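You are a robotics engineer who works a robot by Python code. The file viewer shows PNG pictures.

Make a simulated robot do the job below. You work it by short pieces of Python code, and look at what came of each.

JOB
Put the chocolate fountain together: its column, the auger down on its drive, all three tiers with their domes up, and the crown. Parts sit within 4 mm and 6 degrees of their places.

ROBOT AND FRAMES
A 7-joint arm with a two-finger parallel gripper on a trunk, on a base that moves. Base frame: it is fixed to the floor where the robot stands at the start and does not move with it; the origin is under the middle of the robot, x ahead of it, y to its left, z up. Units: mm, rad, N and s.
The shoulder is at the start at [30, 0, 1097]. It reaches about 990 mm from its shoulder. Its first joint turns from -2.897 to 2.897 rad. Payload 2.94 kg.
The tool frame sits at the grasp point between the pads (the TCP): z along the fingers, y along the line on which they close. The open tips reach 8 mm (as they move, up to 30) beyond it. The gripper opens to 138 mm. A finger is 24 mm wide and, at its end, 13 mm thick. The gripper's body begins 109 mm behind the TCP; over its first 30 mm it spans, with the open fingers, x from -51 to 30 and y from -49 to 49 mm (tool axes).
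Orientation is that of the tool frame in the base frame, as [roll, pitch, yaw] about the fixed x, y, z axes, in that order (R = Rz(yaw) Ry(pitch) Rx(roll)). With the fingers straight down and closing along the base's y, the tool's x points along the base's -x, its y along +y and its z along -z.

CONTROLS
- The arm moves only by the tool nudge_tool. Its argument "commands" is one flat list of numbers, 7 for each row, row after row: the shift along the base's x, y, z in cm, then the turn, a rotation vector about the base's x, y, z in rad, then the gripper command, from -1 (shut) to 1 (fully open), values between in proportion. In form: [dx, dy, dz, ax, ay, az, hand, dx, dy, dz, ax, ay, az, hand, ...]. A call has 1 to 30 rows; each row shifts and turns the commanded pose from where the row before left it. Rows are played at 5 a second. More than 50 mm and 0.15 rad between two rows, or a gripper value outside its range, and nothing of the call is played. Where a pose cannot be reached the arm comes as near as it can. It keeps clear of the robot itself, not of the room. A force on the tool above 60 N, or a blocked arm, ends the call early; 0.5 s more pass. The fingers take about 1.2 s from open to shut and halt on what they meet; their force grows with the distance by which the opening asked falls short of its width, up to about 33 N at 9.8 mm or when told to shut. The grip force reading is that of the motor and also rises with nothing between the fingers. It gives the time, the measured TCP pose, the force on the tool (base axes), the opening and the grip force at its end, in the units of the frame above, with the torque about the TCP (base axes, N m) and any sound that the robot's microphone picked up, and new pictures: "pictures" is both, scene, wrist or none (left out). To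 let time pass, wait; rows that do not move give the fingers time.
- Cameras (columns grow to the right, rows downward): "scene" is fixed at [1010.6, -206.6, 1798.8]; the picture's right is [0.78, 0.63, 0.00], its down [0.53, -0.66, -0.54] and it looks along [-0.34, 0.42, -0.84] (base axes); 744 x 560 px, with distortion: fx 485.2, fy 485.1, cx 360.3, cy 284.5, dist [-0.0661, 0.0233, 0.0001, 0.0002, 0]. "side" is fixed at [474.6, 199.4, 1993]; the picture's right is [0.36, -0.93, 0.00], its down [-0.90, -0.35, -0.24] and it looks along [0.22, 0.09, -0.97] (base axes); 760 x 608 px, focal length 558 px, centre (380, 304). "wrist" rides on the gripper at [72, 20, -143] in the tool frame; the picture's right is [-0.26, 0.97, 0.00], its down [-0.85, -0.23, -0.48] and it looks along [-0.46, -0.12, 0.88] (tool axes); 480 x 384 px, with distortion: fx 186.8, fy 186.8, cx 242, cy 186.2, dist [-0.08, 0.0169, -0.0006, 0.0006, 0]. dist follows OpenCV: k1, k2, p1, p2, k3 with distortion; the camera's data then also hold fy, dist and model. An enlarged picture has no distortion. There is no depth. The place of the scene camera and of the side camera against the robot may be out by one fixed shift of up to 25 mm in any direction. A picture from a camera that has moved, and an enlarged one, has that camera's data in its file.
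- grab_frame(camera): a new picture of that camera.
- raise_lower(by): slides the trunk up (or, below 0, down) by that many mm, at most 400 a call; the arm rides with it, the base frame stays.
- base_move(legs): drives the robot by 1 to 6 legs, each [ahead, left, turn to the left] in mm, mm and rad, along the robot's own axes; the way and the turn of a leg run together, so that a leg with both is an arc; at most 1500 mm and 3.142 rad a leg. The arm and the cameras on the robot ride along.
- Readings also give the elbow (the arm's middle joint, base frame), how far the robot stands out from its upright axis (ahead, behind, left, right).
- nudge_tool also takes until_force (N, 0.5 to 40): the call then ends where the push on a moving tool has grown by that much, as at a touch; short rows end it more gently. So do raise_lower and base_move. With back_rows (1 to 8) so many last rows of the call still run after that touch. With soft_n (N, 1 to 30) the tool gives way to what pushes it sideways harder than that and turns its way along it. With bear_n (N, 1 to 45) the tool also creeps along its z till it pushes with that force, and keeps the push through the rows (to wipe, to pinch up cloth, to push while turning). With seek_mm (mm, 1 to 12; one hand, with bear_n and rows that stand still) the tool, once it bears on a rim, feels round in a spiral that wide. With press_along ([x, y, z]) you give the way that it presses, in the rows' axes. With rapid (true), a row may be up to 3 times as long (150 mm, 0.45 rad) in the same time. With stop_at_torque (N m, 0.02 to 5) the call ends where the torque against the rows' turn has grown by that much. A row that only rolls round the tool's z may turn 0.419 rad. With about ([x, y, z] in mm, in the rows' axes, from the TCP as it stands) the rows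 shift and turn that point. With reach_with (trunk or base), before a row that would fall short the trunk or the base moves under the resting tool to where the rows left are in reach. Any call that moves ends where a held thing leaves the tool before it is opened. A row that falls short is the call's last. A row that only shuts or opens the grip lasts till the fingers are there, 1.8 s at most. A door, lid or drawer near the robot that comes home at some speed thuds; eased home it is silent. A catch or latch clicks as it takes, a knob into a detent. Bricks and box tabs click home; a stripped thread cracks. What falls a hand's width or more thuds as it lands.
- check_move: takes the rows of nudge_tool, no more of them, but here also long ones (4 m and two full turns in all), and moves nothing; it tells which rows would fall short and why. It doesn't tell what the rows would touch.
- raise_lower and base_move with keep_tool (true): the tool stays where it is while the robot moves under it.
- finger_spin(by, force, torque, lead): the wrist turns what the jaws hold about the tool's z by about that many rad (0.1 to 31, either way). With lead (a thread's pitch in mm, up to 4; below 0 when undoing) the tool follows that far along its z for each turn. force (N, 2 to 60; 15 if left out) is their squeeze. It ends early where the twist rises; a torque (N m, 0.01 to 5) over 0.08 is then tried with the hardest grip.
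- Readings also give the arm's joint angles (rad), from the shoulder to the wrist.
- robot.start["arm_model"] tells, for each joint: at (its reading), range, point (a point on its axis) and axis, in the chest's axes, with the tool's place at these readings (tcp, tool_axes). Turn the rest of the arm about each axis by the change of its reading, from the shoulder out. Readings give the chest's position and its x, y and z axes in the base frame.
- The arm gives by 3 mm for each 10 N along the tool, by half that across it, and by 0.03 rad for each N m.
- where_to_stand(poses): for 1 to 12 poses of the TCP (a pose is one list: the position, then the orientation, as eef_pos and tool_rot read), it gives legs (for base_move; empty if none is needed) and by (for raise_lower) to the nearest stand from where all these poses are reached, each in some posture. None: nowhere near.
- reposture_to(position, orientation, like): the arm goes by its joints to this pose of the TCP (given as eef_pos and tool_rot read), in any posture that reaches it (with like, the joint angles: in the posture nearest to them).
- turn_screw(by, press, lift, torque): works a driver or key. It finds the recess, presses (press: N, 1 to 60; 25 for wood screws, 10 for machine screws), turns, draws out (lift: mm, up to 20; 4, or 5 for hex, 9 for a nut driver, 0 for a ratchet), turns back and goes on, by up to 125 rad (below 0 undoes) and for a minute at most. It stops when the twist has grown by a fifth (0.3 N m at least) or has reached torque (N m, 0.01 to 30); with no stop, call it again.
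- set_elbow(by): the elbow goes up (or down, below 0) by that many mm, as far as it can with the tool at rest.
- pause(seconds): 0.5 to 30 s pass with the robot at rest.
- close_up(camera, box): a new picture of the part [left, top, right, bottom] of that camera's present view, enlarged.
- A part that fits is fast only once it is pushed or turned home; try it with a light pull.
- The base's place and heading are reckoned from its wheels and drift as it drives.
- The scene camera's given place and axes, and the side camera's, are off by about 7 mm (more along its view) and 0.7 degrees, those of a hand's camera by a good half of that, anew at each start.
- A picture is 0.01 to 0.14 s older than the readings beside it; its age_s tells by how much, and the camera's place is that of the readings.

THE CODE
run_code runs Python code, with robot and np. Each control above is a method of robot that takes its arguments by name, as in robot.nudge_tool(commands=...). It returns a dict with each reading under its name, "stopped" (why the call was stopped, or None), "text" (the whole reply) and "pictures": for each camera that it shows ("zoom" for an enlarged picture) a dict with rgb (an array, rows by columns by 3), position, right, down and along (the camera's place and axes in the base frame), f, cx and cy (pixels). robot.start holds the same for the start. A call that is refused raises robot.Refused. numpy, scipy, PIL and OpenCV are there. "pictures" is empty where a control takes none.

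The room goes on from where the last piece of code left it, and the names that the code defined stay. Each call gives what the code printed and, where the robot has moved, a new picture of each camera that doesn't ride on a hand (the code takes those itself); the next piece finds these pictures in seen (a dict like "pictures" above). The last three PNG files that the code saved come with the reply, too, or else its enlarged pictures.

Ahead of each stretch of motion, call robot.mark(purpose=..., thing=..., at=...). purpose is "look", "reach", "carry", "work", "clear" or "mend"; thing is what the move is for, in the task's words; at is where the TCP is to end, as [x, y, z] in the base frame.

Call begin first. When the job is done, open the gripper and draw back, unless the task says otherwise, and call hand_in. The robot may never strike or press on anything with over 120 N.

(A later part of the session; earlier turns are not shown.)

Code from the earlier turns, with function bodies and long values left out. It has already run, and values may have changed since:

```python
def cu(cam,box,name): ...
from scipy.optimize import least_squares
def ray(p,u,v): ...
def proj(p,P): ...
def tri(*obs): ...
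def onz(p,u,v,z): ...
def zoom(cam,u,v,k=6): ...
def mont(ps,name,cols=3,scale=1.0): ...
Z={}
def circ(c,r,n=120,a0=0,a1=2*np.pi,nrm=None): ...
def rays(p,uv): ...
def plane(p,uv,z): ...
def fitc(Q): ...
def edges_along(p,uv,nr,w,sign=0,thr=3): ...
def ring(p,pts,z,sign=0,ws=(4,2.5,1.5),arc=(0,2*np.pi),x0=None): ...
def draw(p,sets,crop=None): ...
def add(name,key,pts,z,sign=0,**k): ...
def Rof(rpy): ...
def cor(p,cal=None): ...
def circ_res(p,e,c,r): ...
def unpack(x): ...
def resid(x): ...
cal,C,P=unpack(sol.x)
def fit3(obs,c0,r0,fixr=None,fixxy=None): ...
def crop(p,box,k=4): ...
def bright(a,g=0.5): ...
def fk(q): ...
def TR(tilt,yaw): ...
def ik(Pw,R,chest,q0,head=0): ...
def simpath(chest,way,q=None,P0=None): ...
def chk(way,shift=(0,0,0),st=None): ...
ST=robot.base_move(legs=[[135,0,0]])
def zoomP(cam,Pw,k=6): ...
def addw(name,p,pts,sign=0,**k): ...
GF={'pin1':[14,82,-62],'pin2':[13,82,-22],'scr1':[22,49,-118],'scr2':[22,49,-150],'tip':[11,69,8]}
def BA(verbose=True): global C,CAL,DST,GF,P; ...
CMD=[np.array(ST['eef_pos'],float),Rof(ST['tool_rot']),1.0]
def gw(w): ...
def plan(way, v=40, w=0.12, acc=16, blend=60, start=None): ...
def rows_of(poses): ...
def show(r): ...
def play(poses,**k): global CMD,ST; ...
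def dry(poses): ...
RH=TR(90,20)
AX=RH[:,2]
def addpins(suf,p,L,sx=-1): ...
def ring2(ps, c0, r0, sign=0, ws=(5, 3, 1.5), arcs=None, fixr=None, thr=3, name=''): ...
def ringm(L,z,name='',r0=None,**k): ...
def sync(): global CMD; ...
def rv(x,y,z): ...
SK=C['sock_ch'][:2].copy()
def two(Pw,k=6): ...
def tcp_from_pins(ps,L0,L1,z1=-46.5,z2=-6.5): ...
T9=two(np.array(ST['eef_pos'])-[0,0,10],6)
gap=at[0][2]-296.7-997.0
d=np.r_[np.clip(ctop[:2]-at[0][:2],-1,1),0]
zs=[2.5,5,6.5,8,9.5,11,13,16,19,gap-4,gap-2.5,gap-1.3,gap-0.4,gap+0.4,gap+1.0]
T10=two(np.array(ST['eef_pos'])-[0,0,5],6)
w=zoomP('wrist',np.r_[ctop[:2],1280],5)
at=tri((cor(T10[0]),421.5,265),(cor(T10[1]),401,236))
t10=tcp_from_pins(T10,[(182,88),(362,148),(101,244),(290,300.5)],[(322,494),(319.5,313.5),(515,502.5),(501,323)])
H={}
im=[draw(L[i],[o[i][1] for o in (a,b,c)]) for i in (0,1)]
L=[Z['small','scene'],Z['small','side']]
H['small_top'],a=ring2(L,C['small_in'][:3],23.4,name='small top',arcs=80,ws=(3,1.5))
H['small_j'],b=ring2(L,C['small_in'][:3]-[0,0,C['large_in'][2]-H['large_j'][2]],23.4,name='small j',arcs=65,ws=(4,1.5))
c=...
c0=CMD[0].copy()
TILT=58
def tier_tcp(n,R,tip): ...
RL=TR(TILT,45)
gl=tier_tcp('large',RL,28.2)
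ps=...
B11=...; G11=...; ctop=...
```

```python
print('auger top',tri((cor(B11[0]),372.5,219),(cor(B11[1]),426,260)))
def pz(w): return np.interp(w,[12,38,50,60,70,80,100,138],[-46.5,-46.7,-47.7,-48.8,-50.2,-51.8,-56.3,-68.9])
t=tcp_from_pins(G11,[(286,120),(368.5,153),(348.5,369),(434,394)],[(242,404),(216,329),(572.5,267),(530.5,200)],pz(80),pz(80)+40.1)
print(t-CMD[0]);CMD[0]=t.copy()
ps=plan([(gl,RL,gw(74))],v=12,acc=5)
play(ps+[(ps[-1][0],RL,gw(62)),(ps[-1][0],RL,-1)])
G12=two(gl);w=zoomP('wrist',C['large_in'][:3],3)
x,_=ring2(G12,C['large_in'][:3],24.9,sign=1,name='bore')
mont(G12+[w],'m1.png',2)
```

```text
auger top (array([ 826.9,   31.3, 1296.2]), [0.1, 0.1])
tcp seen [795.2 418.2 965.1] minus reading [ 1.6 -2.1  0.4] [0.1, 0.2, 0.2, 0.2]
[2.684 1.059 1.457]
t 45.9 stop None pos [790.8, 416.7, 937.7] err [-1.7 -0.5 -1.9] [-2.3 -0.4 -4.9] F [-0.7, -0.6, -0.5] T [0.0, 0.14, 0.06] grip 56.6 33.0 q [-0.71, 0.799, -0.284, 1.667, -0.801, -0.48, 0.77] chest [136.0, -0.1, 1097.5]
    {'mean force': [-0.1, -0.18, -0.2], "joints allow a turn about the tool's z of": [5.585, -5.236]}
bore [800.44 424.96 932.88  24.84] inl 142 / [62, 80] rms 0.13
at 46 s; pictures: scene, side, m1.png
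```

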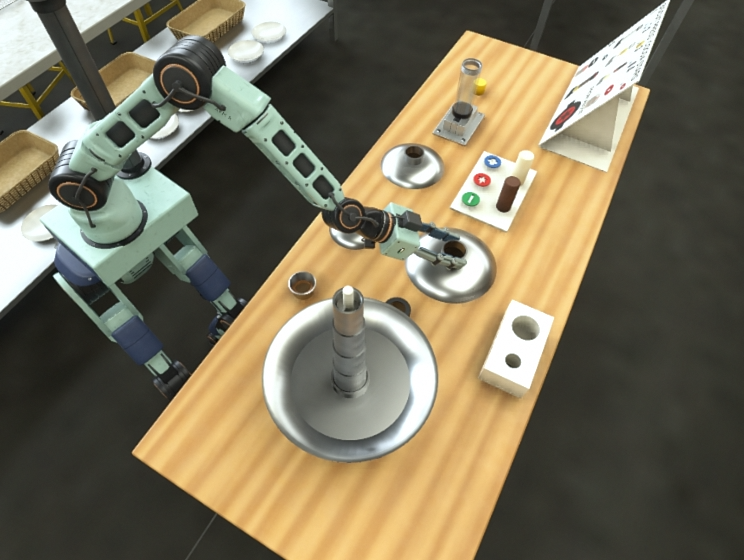

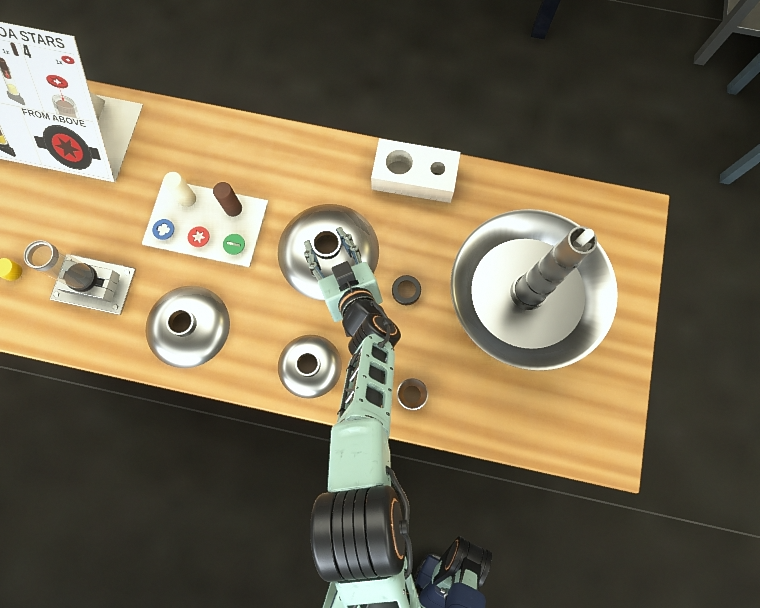

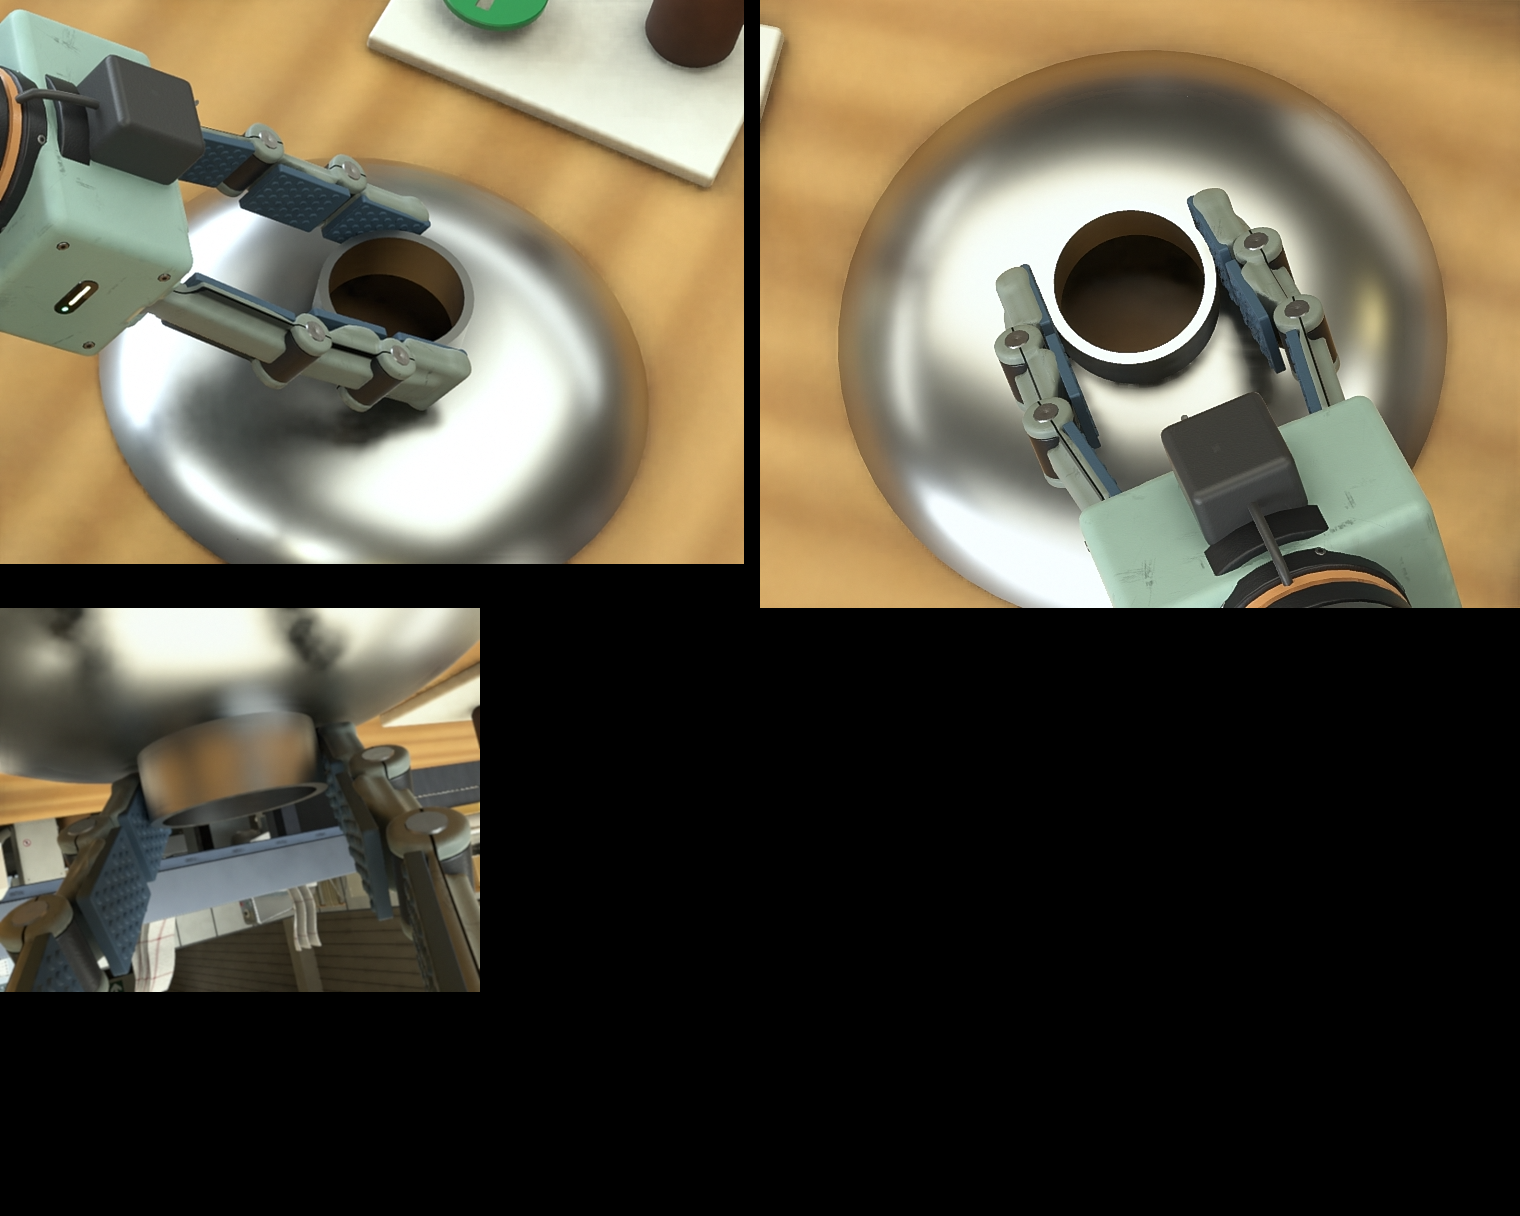

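```python
RF=TR(TILT,20)
hub_t=RL.T@(x[:3]-CMD[0])
def T_of(h,R):return np.array(h,float)-R@hub_t
Rm=TR(TILT,28)
ps=plan([(T_of([800,425,1030],RL),RL,None,60),(T_of([812,205,1369],Rm),Rm,None,55),(T_of([*ctop[:2],1369],RF),RF,None,32),(T_of([*ctop[:2],1304],RF),RF,None)],v=34,acc=9)
def ringN(ps,c0,r0,sign=0,ws=(5,3,1.5),thr=3,name='',near=None):
    # circle with free lean
    x=np.r_[c0,r0,0,0]
    def rs(p,e,x):
        n=np.array([x[4],x[5],1.]);n/=np.linalg.norm(n);o,d=rays(p,e);Q=o+d*(((x[:3]-o)@n)/(d@n))[:,None]
        return (np.linalg.norm(Q-x[:3],axis=1)-x[3])*p['f']/np.linalg.norm(x[:3]-o)
    for w in ws:
        obs=[]
        for p in ps:
            q=cor(p);nr=[x[4],x[5],1];arc=(0,2*np.pi)
            if near:
                a=np.arctan2(*(q['position']-x[:3])[1::-1]);arc=(a-np.radians(near),a+np.radians(near))
            uv=proj(q,circ(x[:3],x[3],120,*arc,nrm=nr));t=proj(q,circ(x[:3],x[3],120,arc[0]+1e-3,arc[1]+1e-3,nrm=nr))-uv
            n=np.c_[t[:,1],-t[:,0]];n/=np.linalg.norm(n,axis=1)[:,None];n*=np.sign(((uv-proj(q,x[:3]))*n).sum(1))[:,None]
            obs.append((q,edges_along(q,uv,n,w,sign,thr)))
        s=least_squares(lambda x:np.concatenate([rs(q,e,x) for q,e in obs]),x,loss='cauchy',f_scale=0.4 if w<4 else 1.0,x_scale=[1,1,1,1,.02,.02]);x=s.x
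    ok=abs(s.fun)<1;print(name,x[:4].round(2),'lean',x[4:].round(4),'inl',ok.sum(),[len(e) for q,e in obs],'rms',s.fun[ok].std().round(2));return x,obs
if dry(ps):
    robot.mark(purpose='carry',thing='large tier',at=T_of([*ctop[:2],1106],RF).round().tolist())
    play(ps+[ps[-1]]*2)
    G13=two([*ctop[:2],1300]);A13=two([*ctop[:2],1255],2.8)
    hb,o1=ring2(G13,[*ctop[:2],1304],24.85,sign=1,name='bore',ws=(12,6,3,1.5))
    rm,o2=ringN(A13,hb[:3]-[0,0,52.6],104.9,name='rim',near=100)
    mont([draw(G13[i],[o1[i][1]]) for i in (0,1)]+[draw(A13[i],[o2[i][1]]) for i in (0,1)],'m1.png',2)
```

```text
25 rows: every row is in reach
t 51.4 stop None pos [815.9, 27.1, 1309.4] err [ 0.3 -0.9 -1.4] [-5.5 -2.8 -2.3] F [-0.7, -0.1, -2.9] T [0.01, 0.02, 0.0] grip 56.6 32.7 q [-0.503, 0.176, -0.723, 1.515, -2.264, -0.714, 2.187] chest [136.2, -0.1, 1097.5]
    {'mean force': [0.07, 0.23, -2.94], "joints allow a turn about the tool's z of": [0.873, -5.236]}
bore [ 826.68   30.3  1304.02   24.92] inl 88 / [25, 65] rms 0.22
rim [ 826.87   30.12 1251.38  104.78] lean [-0.005  0.005] inl 203 [117, 87] rms 0.2
at 51 s; pictures: scene, side, m1.png
```

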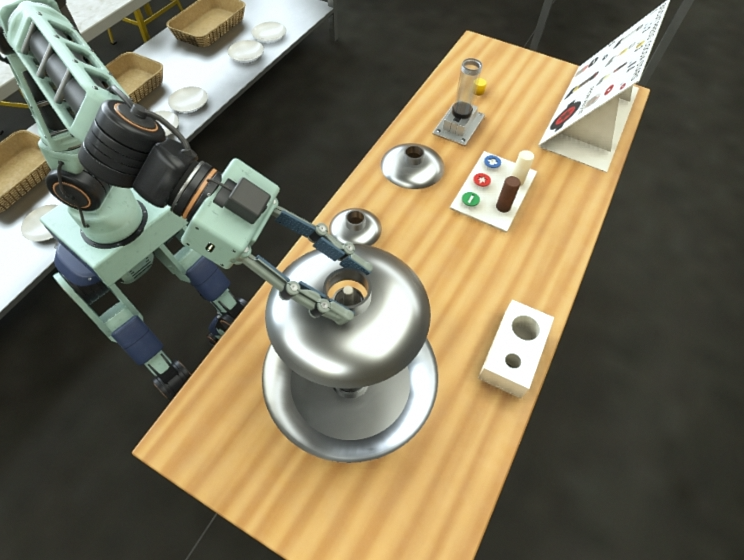

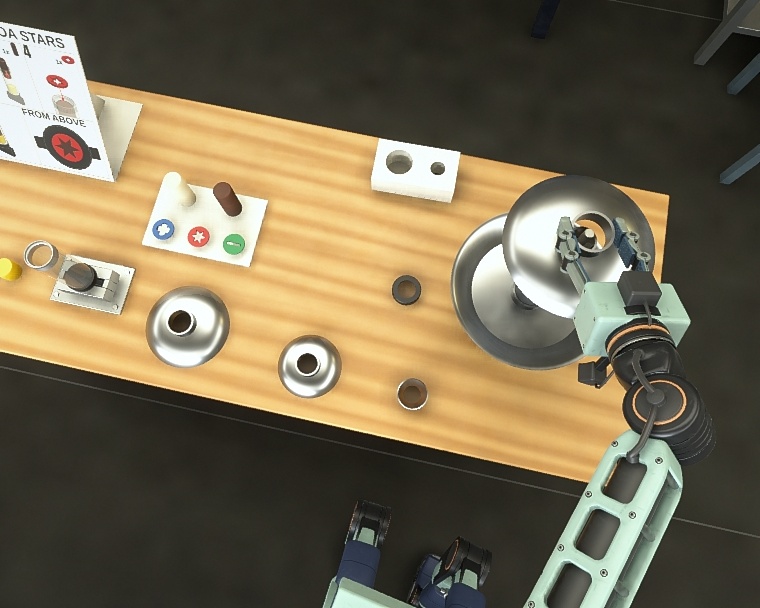

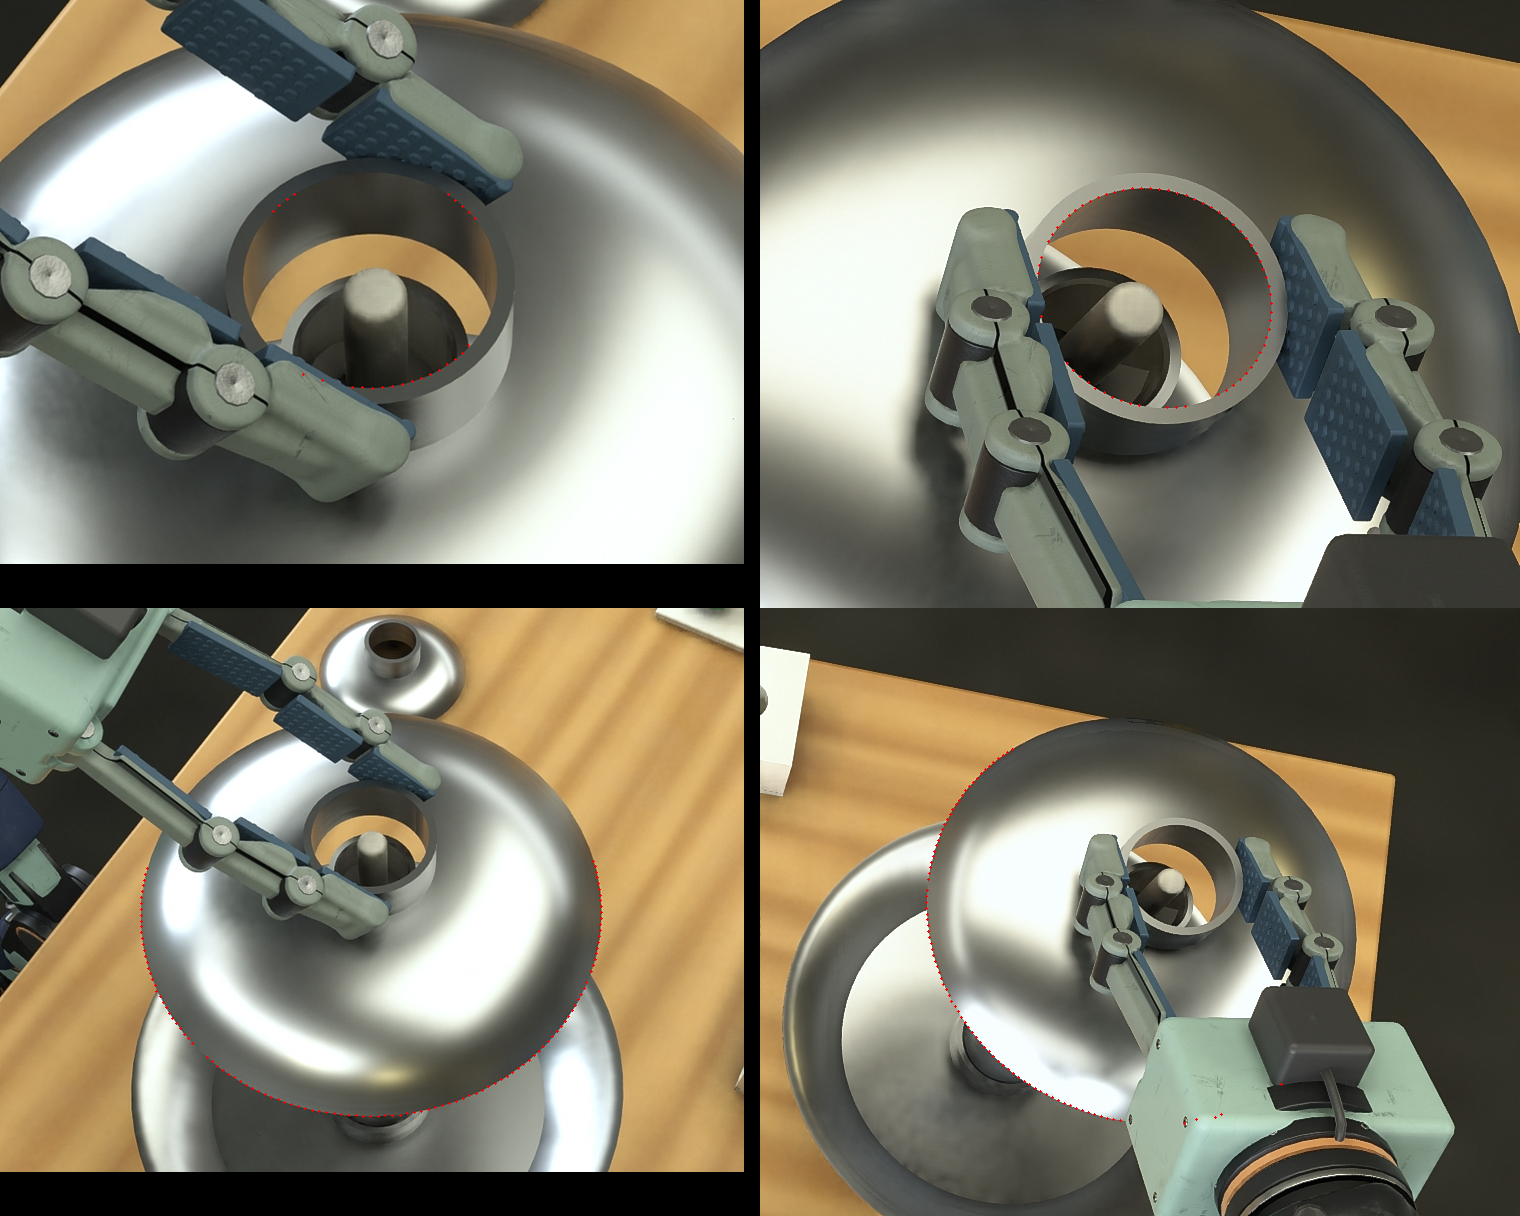

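```python
def axis_at(z): return SK+(ctop[:2]-SK)*(z-997)/275
def aim(hub,lean,z,gain=0.8):
    Rr=rv(lean[1]*gain,-lean[0]*gain,0);arm=CMD[1]@hub_t
    return CMD[0]+(np.r_[axis_at(z-20),z]-hub[:3])+(arm-Rr@arm),Rr@CMD[1]
p1,R1=aim(hb,rm[4:],1180)
play(plan([(np.r_[p1[:2],CMD[0][2]-12],R1,None,5),(p1,R1,None)],v=18,acc=6)+[(p1,R1,-1)])
def see_tier(z,rin,rrim,dz,k):
    G=two([*ctop[:2],z]);A=two([*ctop[:2],z-dz],k)
    rm,o2=ringN(A,[*ctop[:2],z-dz],rrim,name='rim',near=100,ws=(8,5,3,1.5))
    hb,o1=ring2(G,rm[:3]+dz*np.r_[rm[4:],1],rin,name='bore',ws=(3,2,1.5))
    ho,o3=ring2(G,hb[:3],rin+3.6,name='collar',ws=(2,1.5))
    mont([draw(G[i],[o1[i][1],o3[i][1]]) for i in (0,1)]+[draw(A[i],[o2[i][1]]) for i in (0,1)],'m1.png',2)
    return (hb+ho)/2,rm
hb,rm=see_tier(1180,24.9,104.9,52.6,3.2)
```

```text
t 53.8 stop None pos [815.0, 28.3, 1185.2] err [-0.  -1.4 -1.6] [-3.8  1.3 -3.4] F [0.1, 0.9, -3.2] T [0.0, 0.02, 0.01] grip 56.6 32.7 q [-0.41, 0.227, -0.602, 1.803, -1.84, -0.532, 1.702] chest [136.2, -0.1, 1097.5]
    {"joints allow a turn about the tool's z of": [1.222, -4.712]}
rim [ 826.19   33.52 1127.2   104.77] lean [-0.    -0.003] inl 193 [115, 81] rms 0.2
bore [ 826.42   33.34 1179.9    24.92] inl 94 / [45, 53] rms 0.3
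collar [ 826.43   33.33 1179.81   28.47] inl 79 / [38, 43] rms 0.29
at 54 s; pictures: scene, side, m1.png
```

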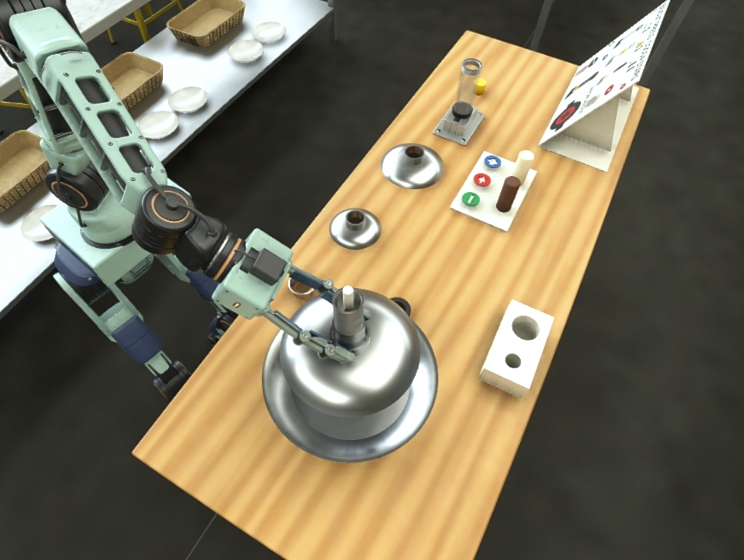

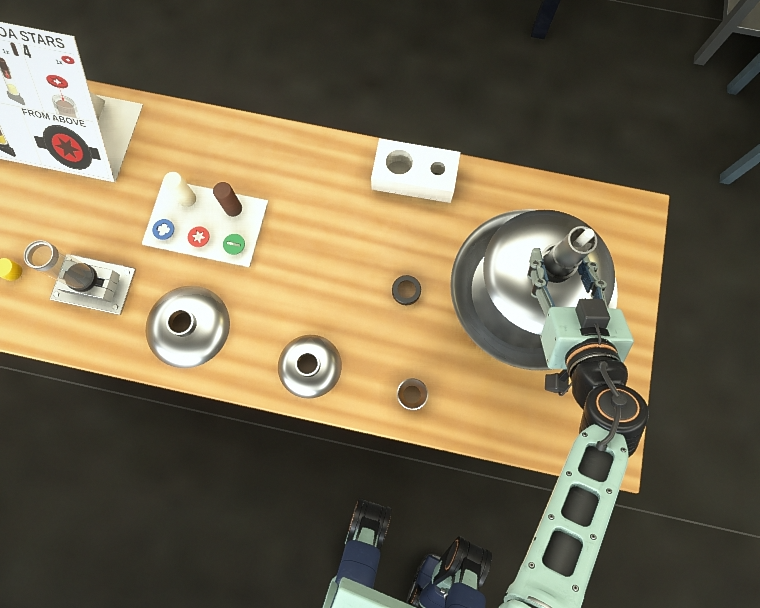

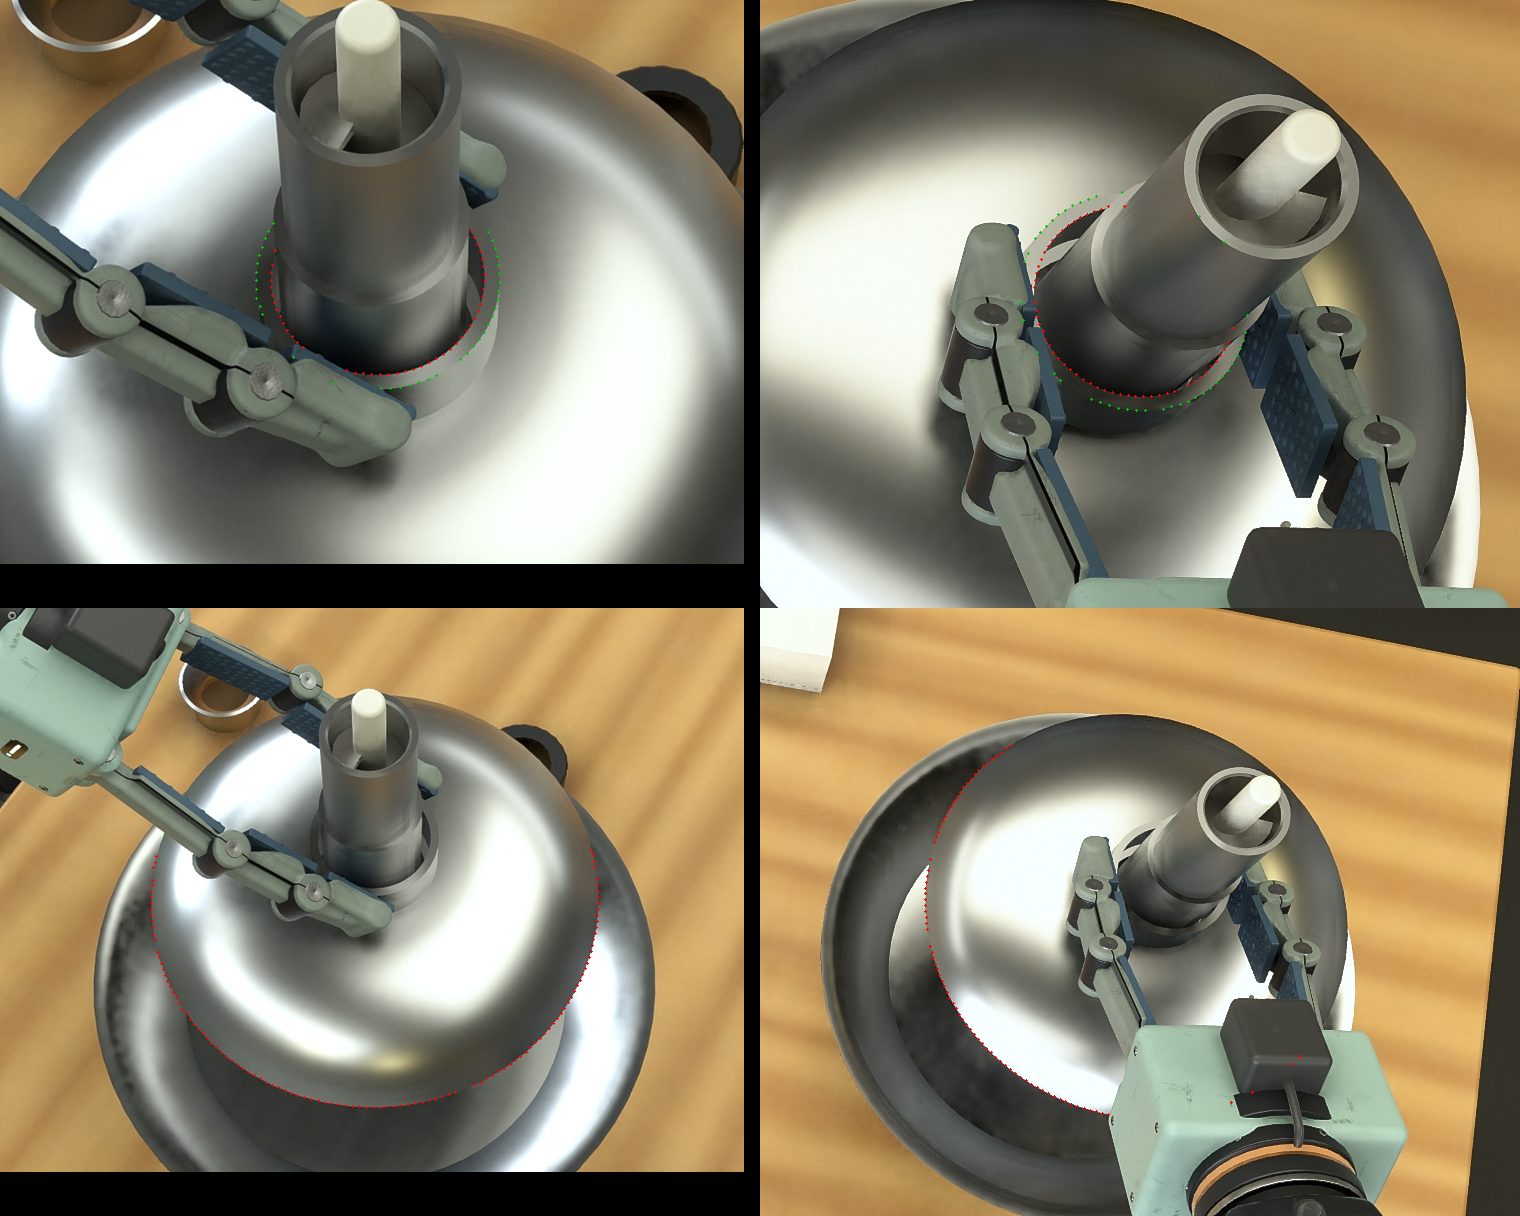

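```python
def descend(hb,lean,zs,f=7):
    p1,R1=aim(hb,lean,hb[2])
    ps=[(p1+[0,0,z-hb[2]],R1,CMD[2]) for z in zs]
    play(ps,until_force=f)
    if ST['stopped']: print(ST['text'][:400])
descend(hb,rm[4:],[1178.5,1176,1173.5,1171,1168]+list(np.arange(1164,1117,-5))+[1115,1112.5,1111,1109.5,1108.3,1107.2,1106.2,1105.3,1104.5,1103.8])
z=1180+ST['eef_pos'][2]-1186
hb,rm=see_tier(z,24.9,104.9,52.6,3.4)
```

```text
t 59.0 stop None pos [813.4, 26.4, 1111.7] err [-1.3 -1.9  1. ] [-3.  -1.7 -3.8] F [-0.4, -1.0, 2.8] T [-0.1, 0.04, 0.01] grip 56.6 32.1 q [-0.339, 0.312, -0.532, 1.923, -1.456, -0.522, 1.288] chest [135.8, -0.2, 1097.6]
    {"joints allow a turn about the tool's z of": [1.745, -4.363]}
rim [ 825.14   31.58 1053.78  104.85] lean [-0.004  0.001] inl 197 [115, 82] rms 0.17
bore [ 825.09   31.58 1106.16   24.96] inl 67 / [37, 33] rms 0.27
collar [ 825.07   31.58 1106.13   28.46] inl 64 / [35, 33] rms 0.23
at 59 s; pictures: scene, side, m1.png
```

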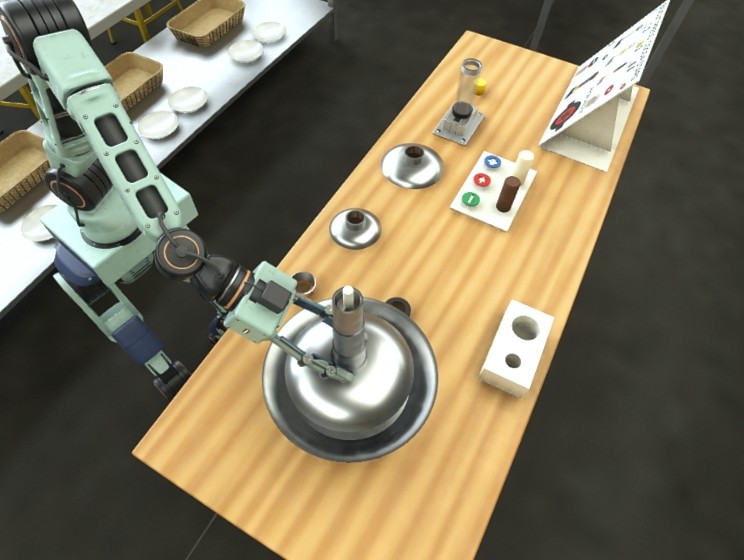

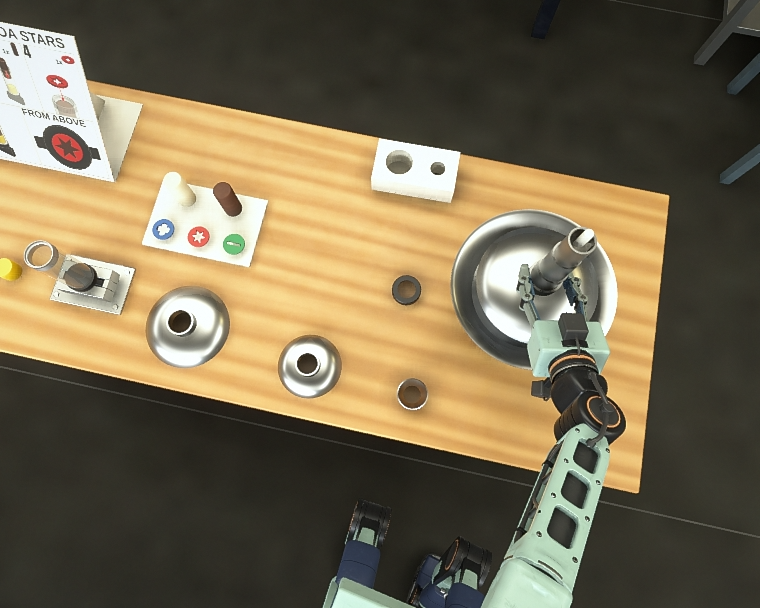

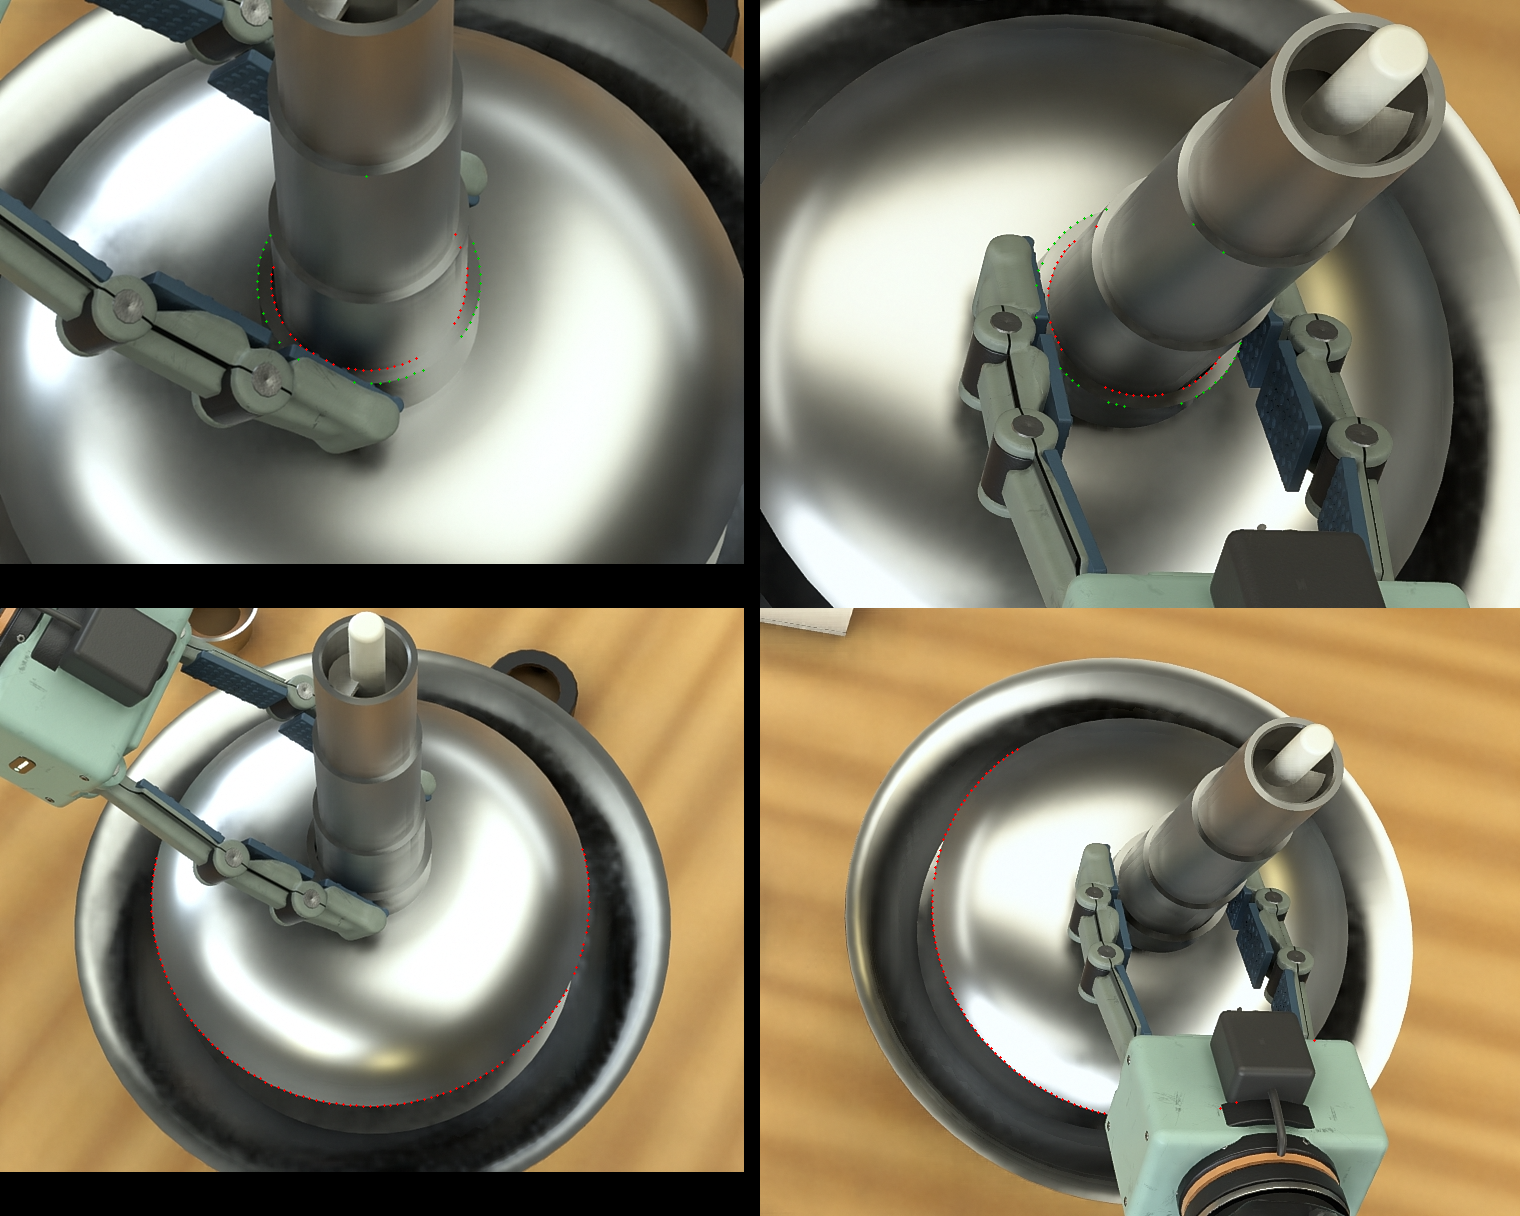

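```python
c0=CMD[0].copy()
robot.mark(purpose='clear',thing='large tier',at=(c0-AX*70+[0,0,40]).round().tolist())
play([(c0+[0,0,1],CMD[1],gw(80))])
RM=TR(TILT,70);gm=tier_tcp('mid',RM,28.8)
ps=plan([(c0-AX*80+[0,0,45],RF,gw(80),30),([610,330,1120],TR(TILT,47),gw(76),130),(gm+[-5,-35,80],RM,gw(76),45),(gm+[0,0,24],RM,gw(76))],v=40,acc=11)
if dry(ps):
    robot.mark(purpose='reach',thing='middle tier',at=gm.round().tolist())
    play(ps+[ps[-1]])
    G14=two(np.array(ST['eef_pos'])-RM[:,2]*15);B14=two(np.r_[ctop[:2],1240])
    ctop,_=ring2(B14,ctop[:3],19.5,name='column top',arcs=120,ws=(4,2,1.5))
    st2,_=ring2(B14,np.r_[axis_at(1147),1147],24.5,name='step2',arcs=70,ws=(3,1.5),thr=1.5)
    mont(G14+B14,'m1.png',2)
```

```text
t 60.6 stop None pos [814.1, 28.0, 1110.1] err [-0.6 -0.3 -1.6] [-3.7 -3.  -3.5] F [0.4, -0.9, 0.6] T [0.0, -0.01, 0.02] grip 79.7 0.0 q [-0.339, 0.314, -0.532, 1.925, -1.45, -0.524, 1.283] chest [135.9, -0.1, 1097.5]
    {"joints allow a turn about the tool's z of": [1.571, -4.363]}
24 rows: every row is in reach
t 65.8 stop None pos [547.4, 616.1, 957.0] err [-1.4  0.7 -0.6] [-7.1 -1.2  1.3] F [-1.4, 0.0, 0.4] T [0.0, 0.0, 0.02] grip 76.4 0.1 q [-0.995, 0.693, -0.094, 1.77, -0.747, -0.424, 0.588] chest [135.9, -0.1, 1097.4]
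    {"joints allow a turn about the tool's z of": [5.585, -5.236]}
column top [ 825.56   31.68 1272.02   19.48] inl 157 / [79, 79] rms 0.29
step2 [ 825.59   31.72 1147.15   24.43] inl 154 / [79, 75] rms 0.15
at 66 s; pictures: scene, side, m1.png
```

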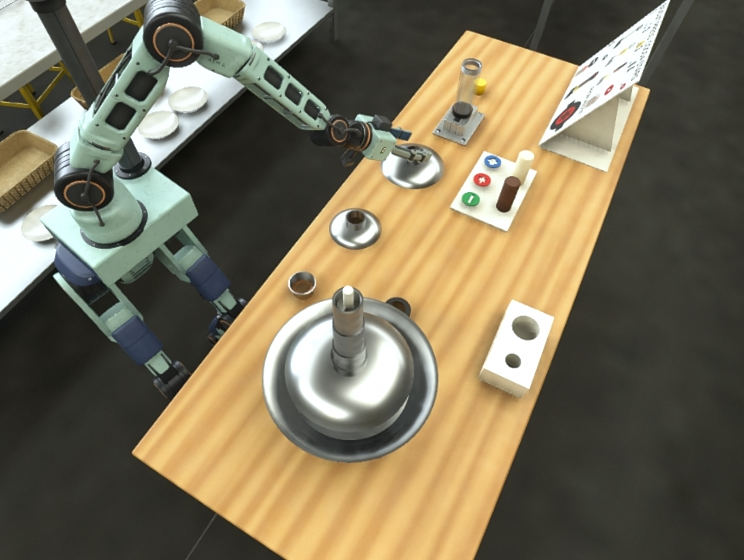

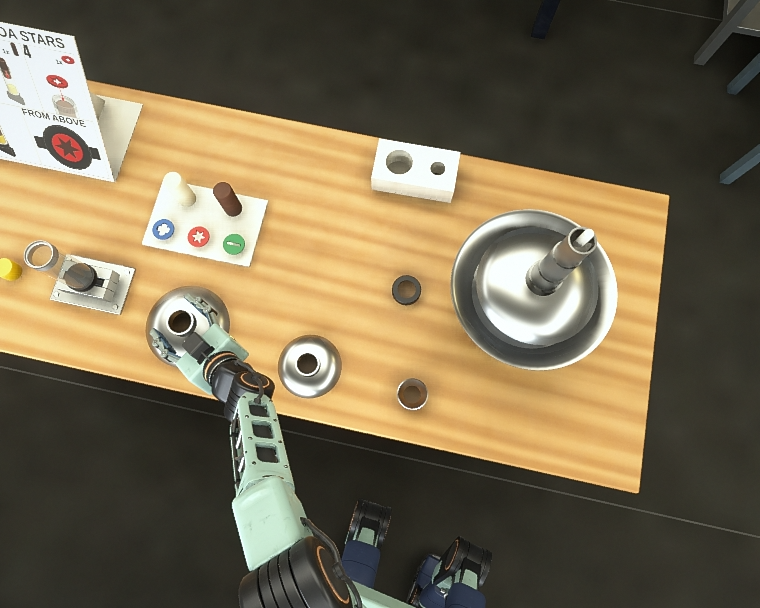

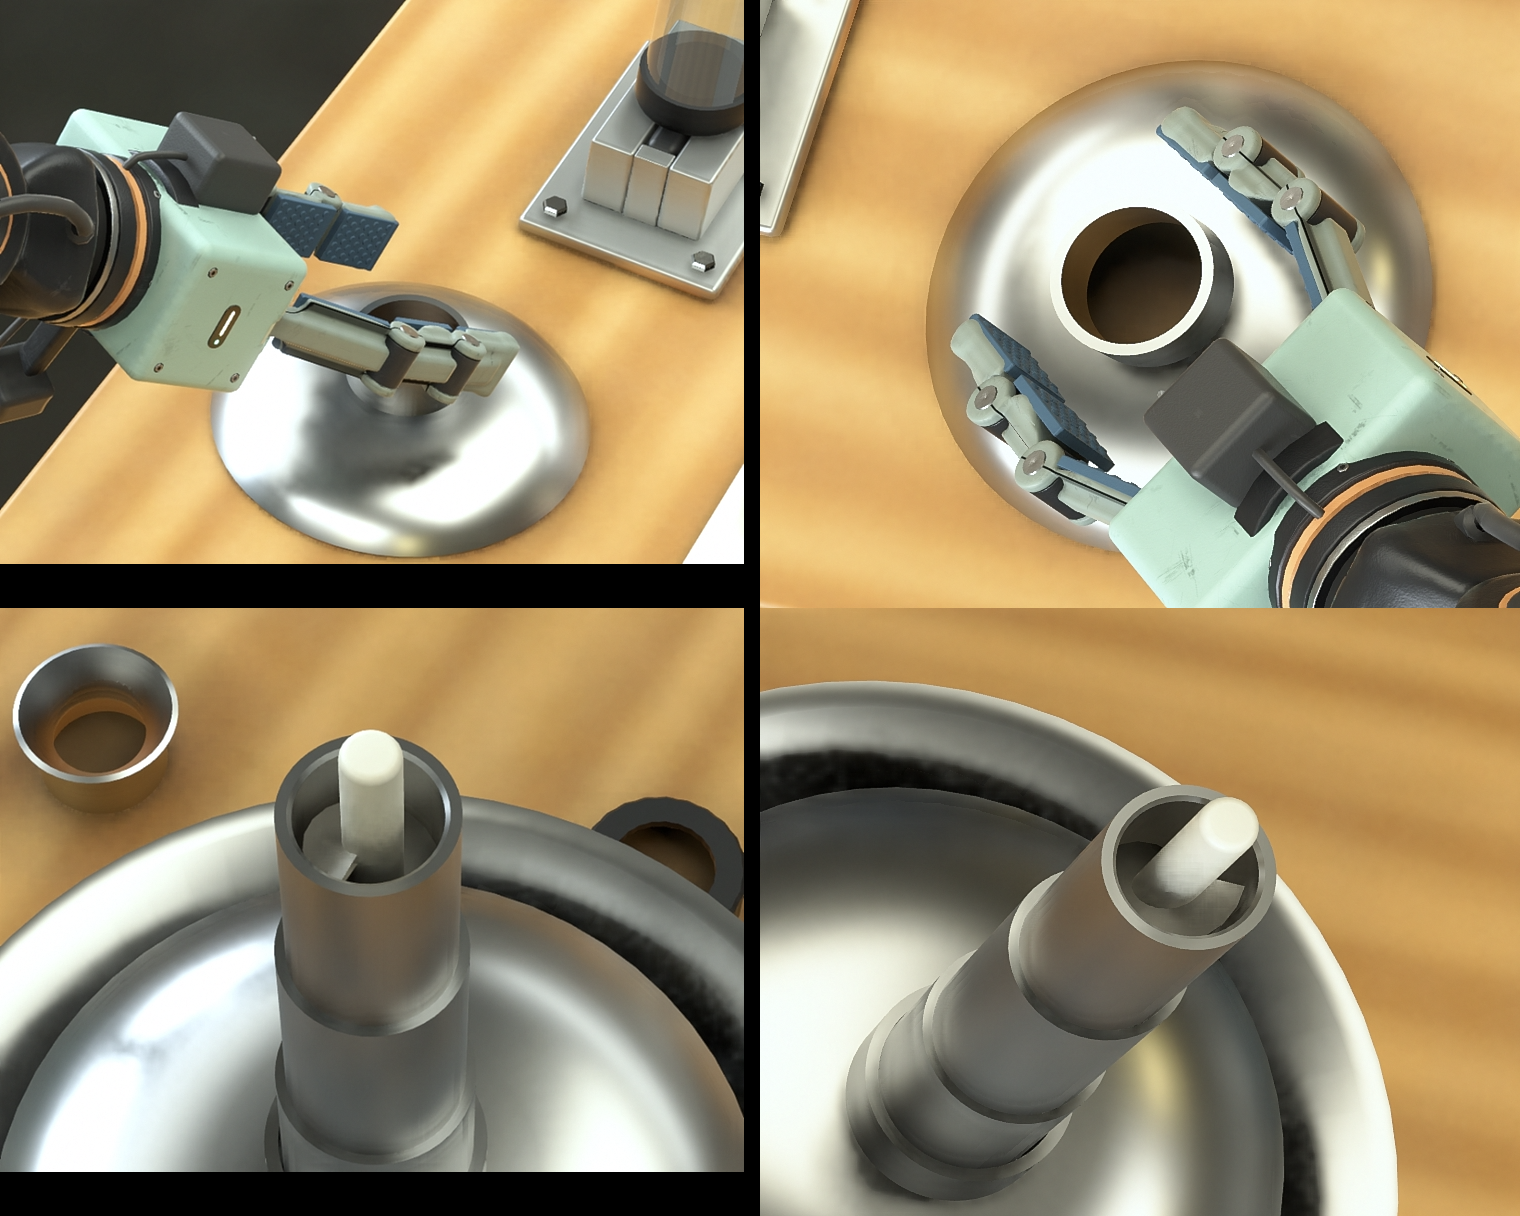

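```python
SK=st2[:2].copy()
def tcp_fit(obs,w=None):
    w=ST['grip_width'] if w is None else w;R=Rof(ST['tool_rot'])
    T={'p1+':[-13.1,w/2+14.6,pz(w)],'p2+':[-13.1,w/2+13.8,pz(w)+40.1],'p1-':[-13.1,-w/2-14.6,pz(w)],'p2-':[-13.1,-w/2-13.8,pz(w)+40.1],
       's1t':GF['scr1']*[-1,-1,1],'s2t':GF['scr2']*[-1,-1,1],'s1b':GF['scr1']*[1,-1,1],'s2b':GF['scr2']*[1,-1,1]}
    def f(x):
        Rr=rv(*x[3:])@R
        return np.r_[np.concatenate([proj(cor(p),x[:3]+Rr@np.array(T[k]))[0]-uv for p,D in obs for k,uv in D.items()]),x[3:]/0.004]
    s=least_squares(f,np.r_[ST['eef_pos'],0,0,0]);t=s.x[:3]
    print('tcp seen',t.round(1),'-read',(t-ST['eef_pos']).round(1),'-cmd',(t-CMD[0]).round(1),'rot',s.x[3:].round(4),'max res',abs(s.fun).max().round(1));return t
t=tcp_fit([(G14[0],{'p2+':(324,191),'p1-':(409,334),'p2-':(472,339),'s2t':(213,272),'s1t':(289,286),'s2b':(158.5,367),'s1b':(234.5,378)}),(G14[1],{'p1+':(274,464),'p2+':(226,398),'p1-':(532,199),'p2-':(473,147)})])
assert np.linalg.norm(t-CMD[0])<5
CMD[0]=t.copy()
ps=plan([(gm,RM,gw(70))],v=12,acc=5)
play(ps+[(ps[-1][0],RM,gw(57)),(ps[-1][0],RM,-1)])
G15=two(gm)
x,_=ring2(G15,C['mid_in'][:3],22.4,sign=1,name='bore');print(C['mid_in'])
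mont(G15,'m1.png',2)
```

```text
tcp seen [549.4 616.2 955.3] -read [ 2.   0.1 -1.7] -cmd [ 0.6  0.8 -2.3] rot [ 0.     0.001 -0.001] max res 3.1
t 68.3 stop None pos [548.0, 616.1, 936.5] err [-0.8  0.7  2.9] [-7.1 -1.2  1.3] F [-0.7, 0.2, -0.3] T [0.05, -0.05, -0.06] grip 51.5 32.1 q [-1.009, 0.737, -0.115, 1.773, -0.696, -0.468, 0.543] chest [136.0, -0.1, 1097.4]
    {'mean force': [-0.02, 0.22, 0.03], "joints allow a turn about the tool's z of": [5.585, -5.061]}
bore [553.89 626.13 926.4   22.36] inl 128 / [50, 80] rms 0.09
[552.763 626.427 926.427  22.363]
at 68 s; pictures: scene, side, m1.png
```

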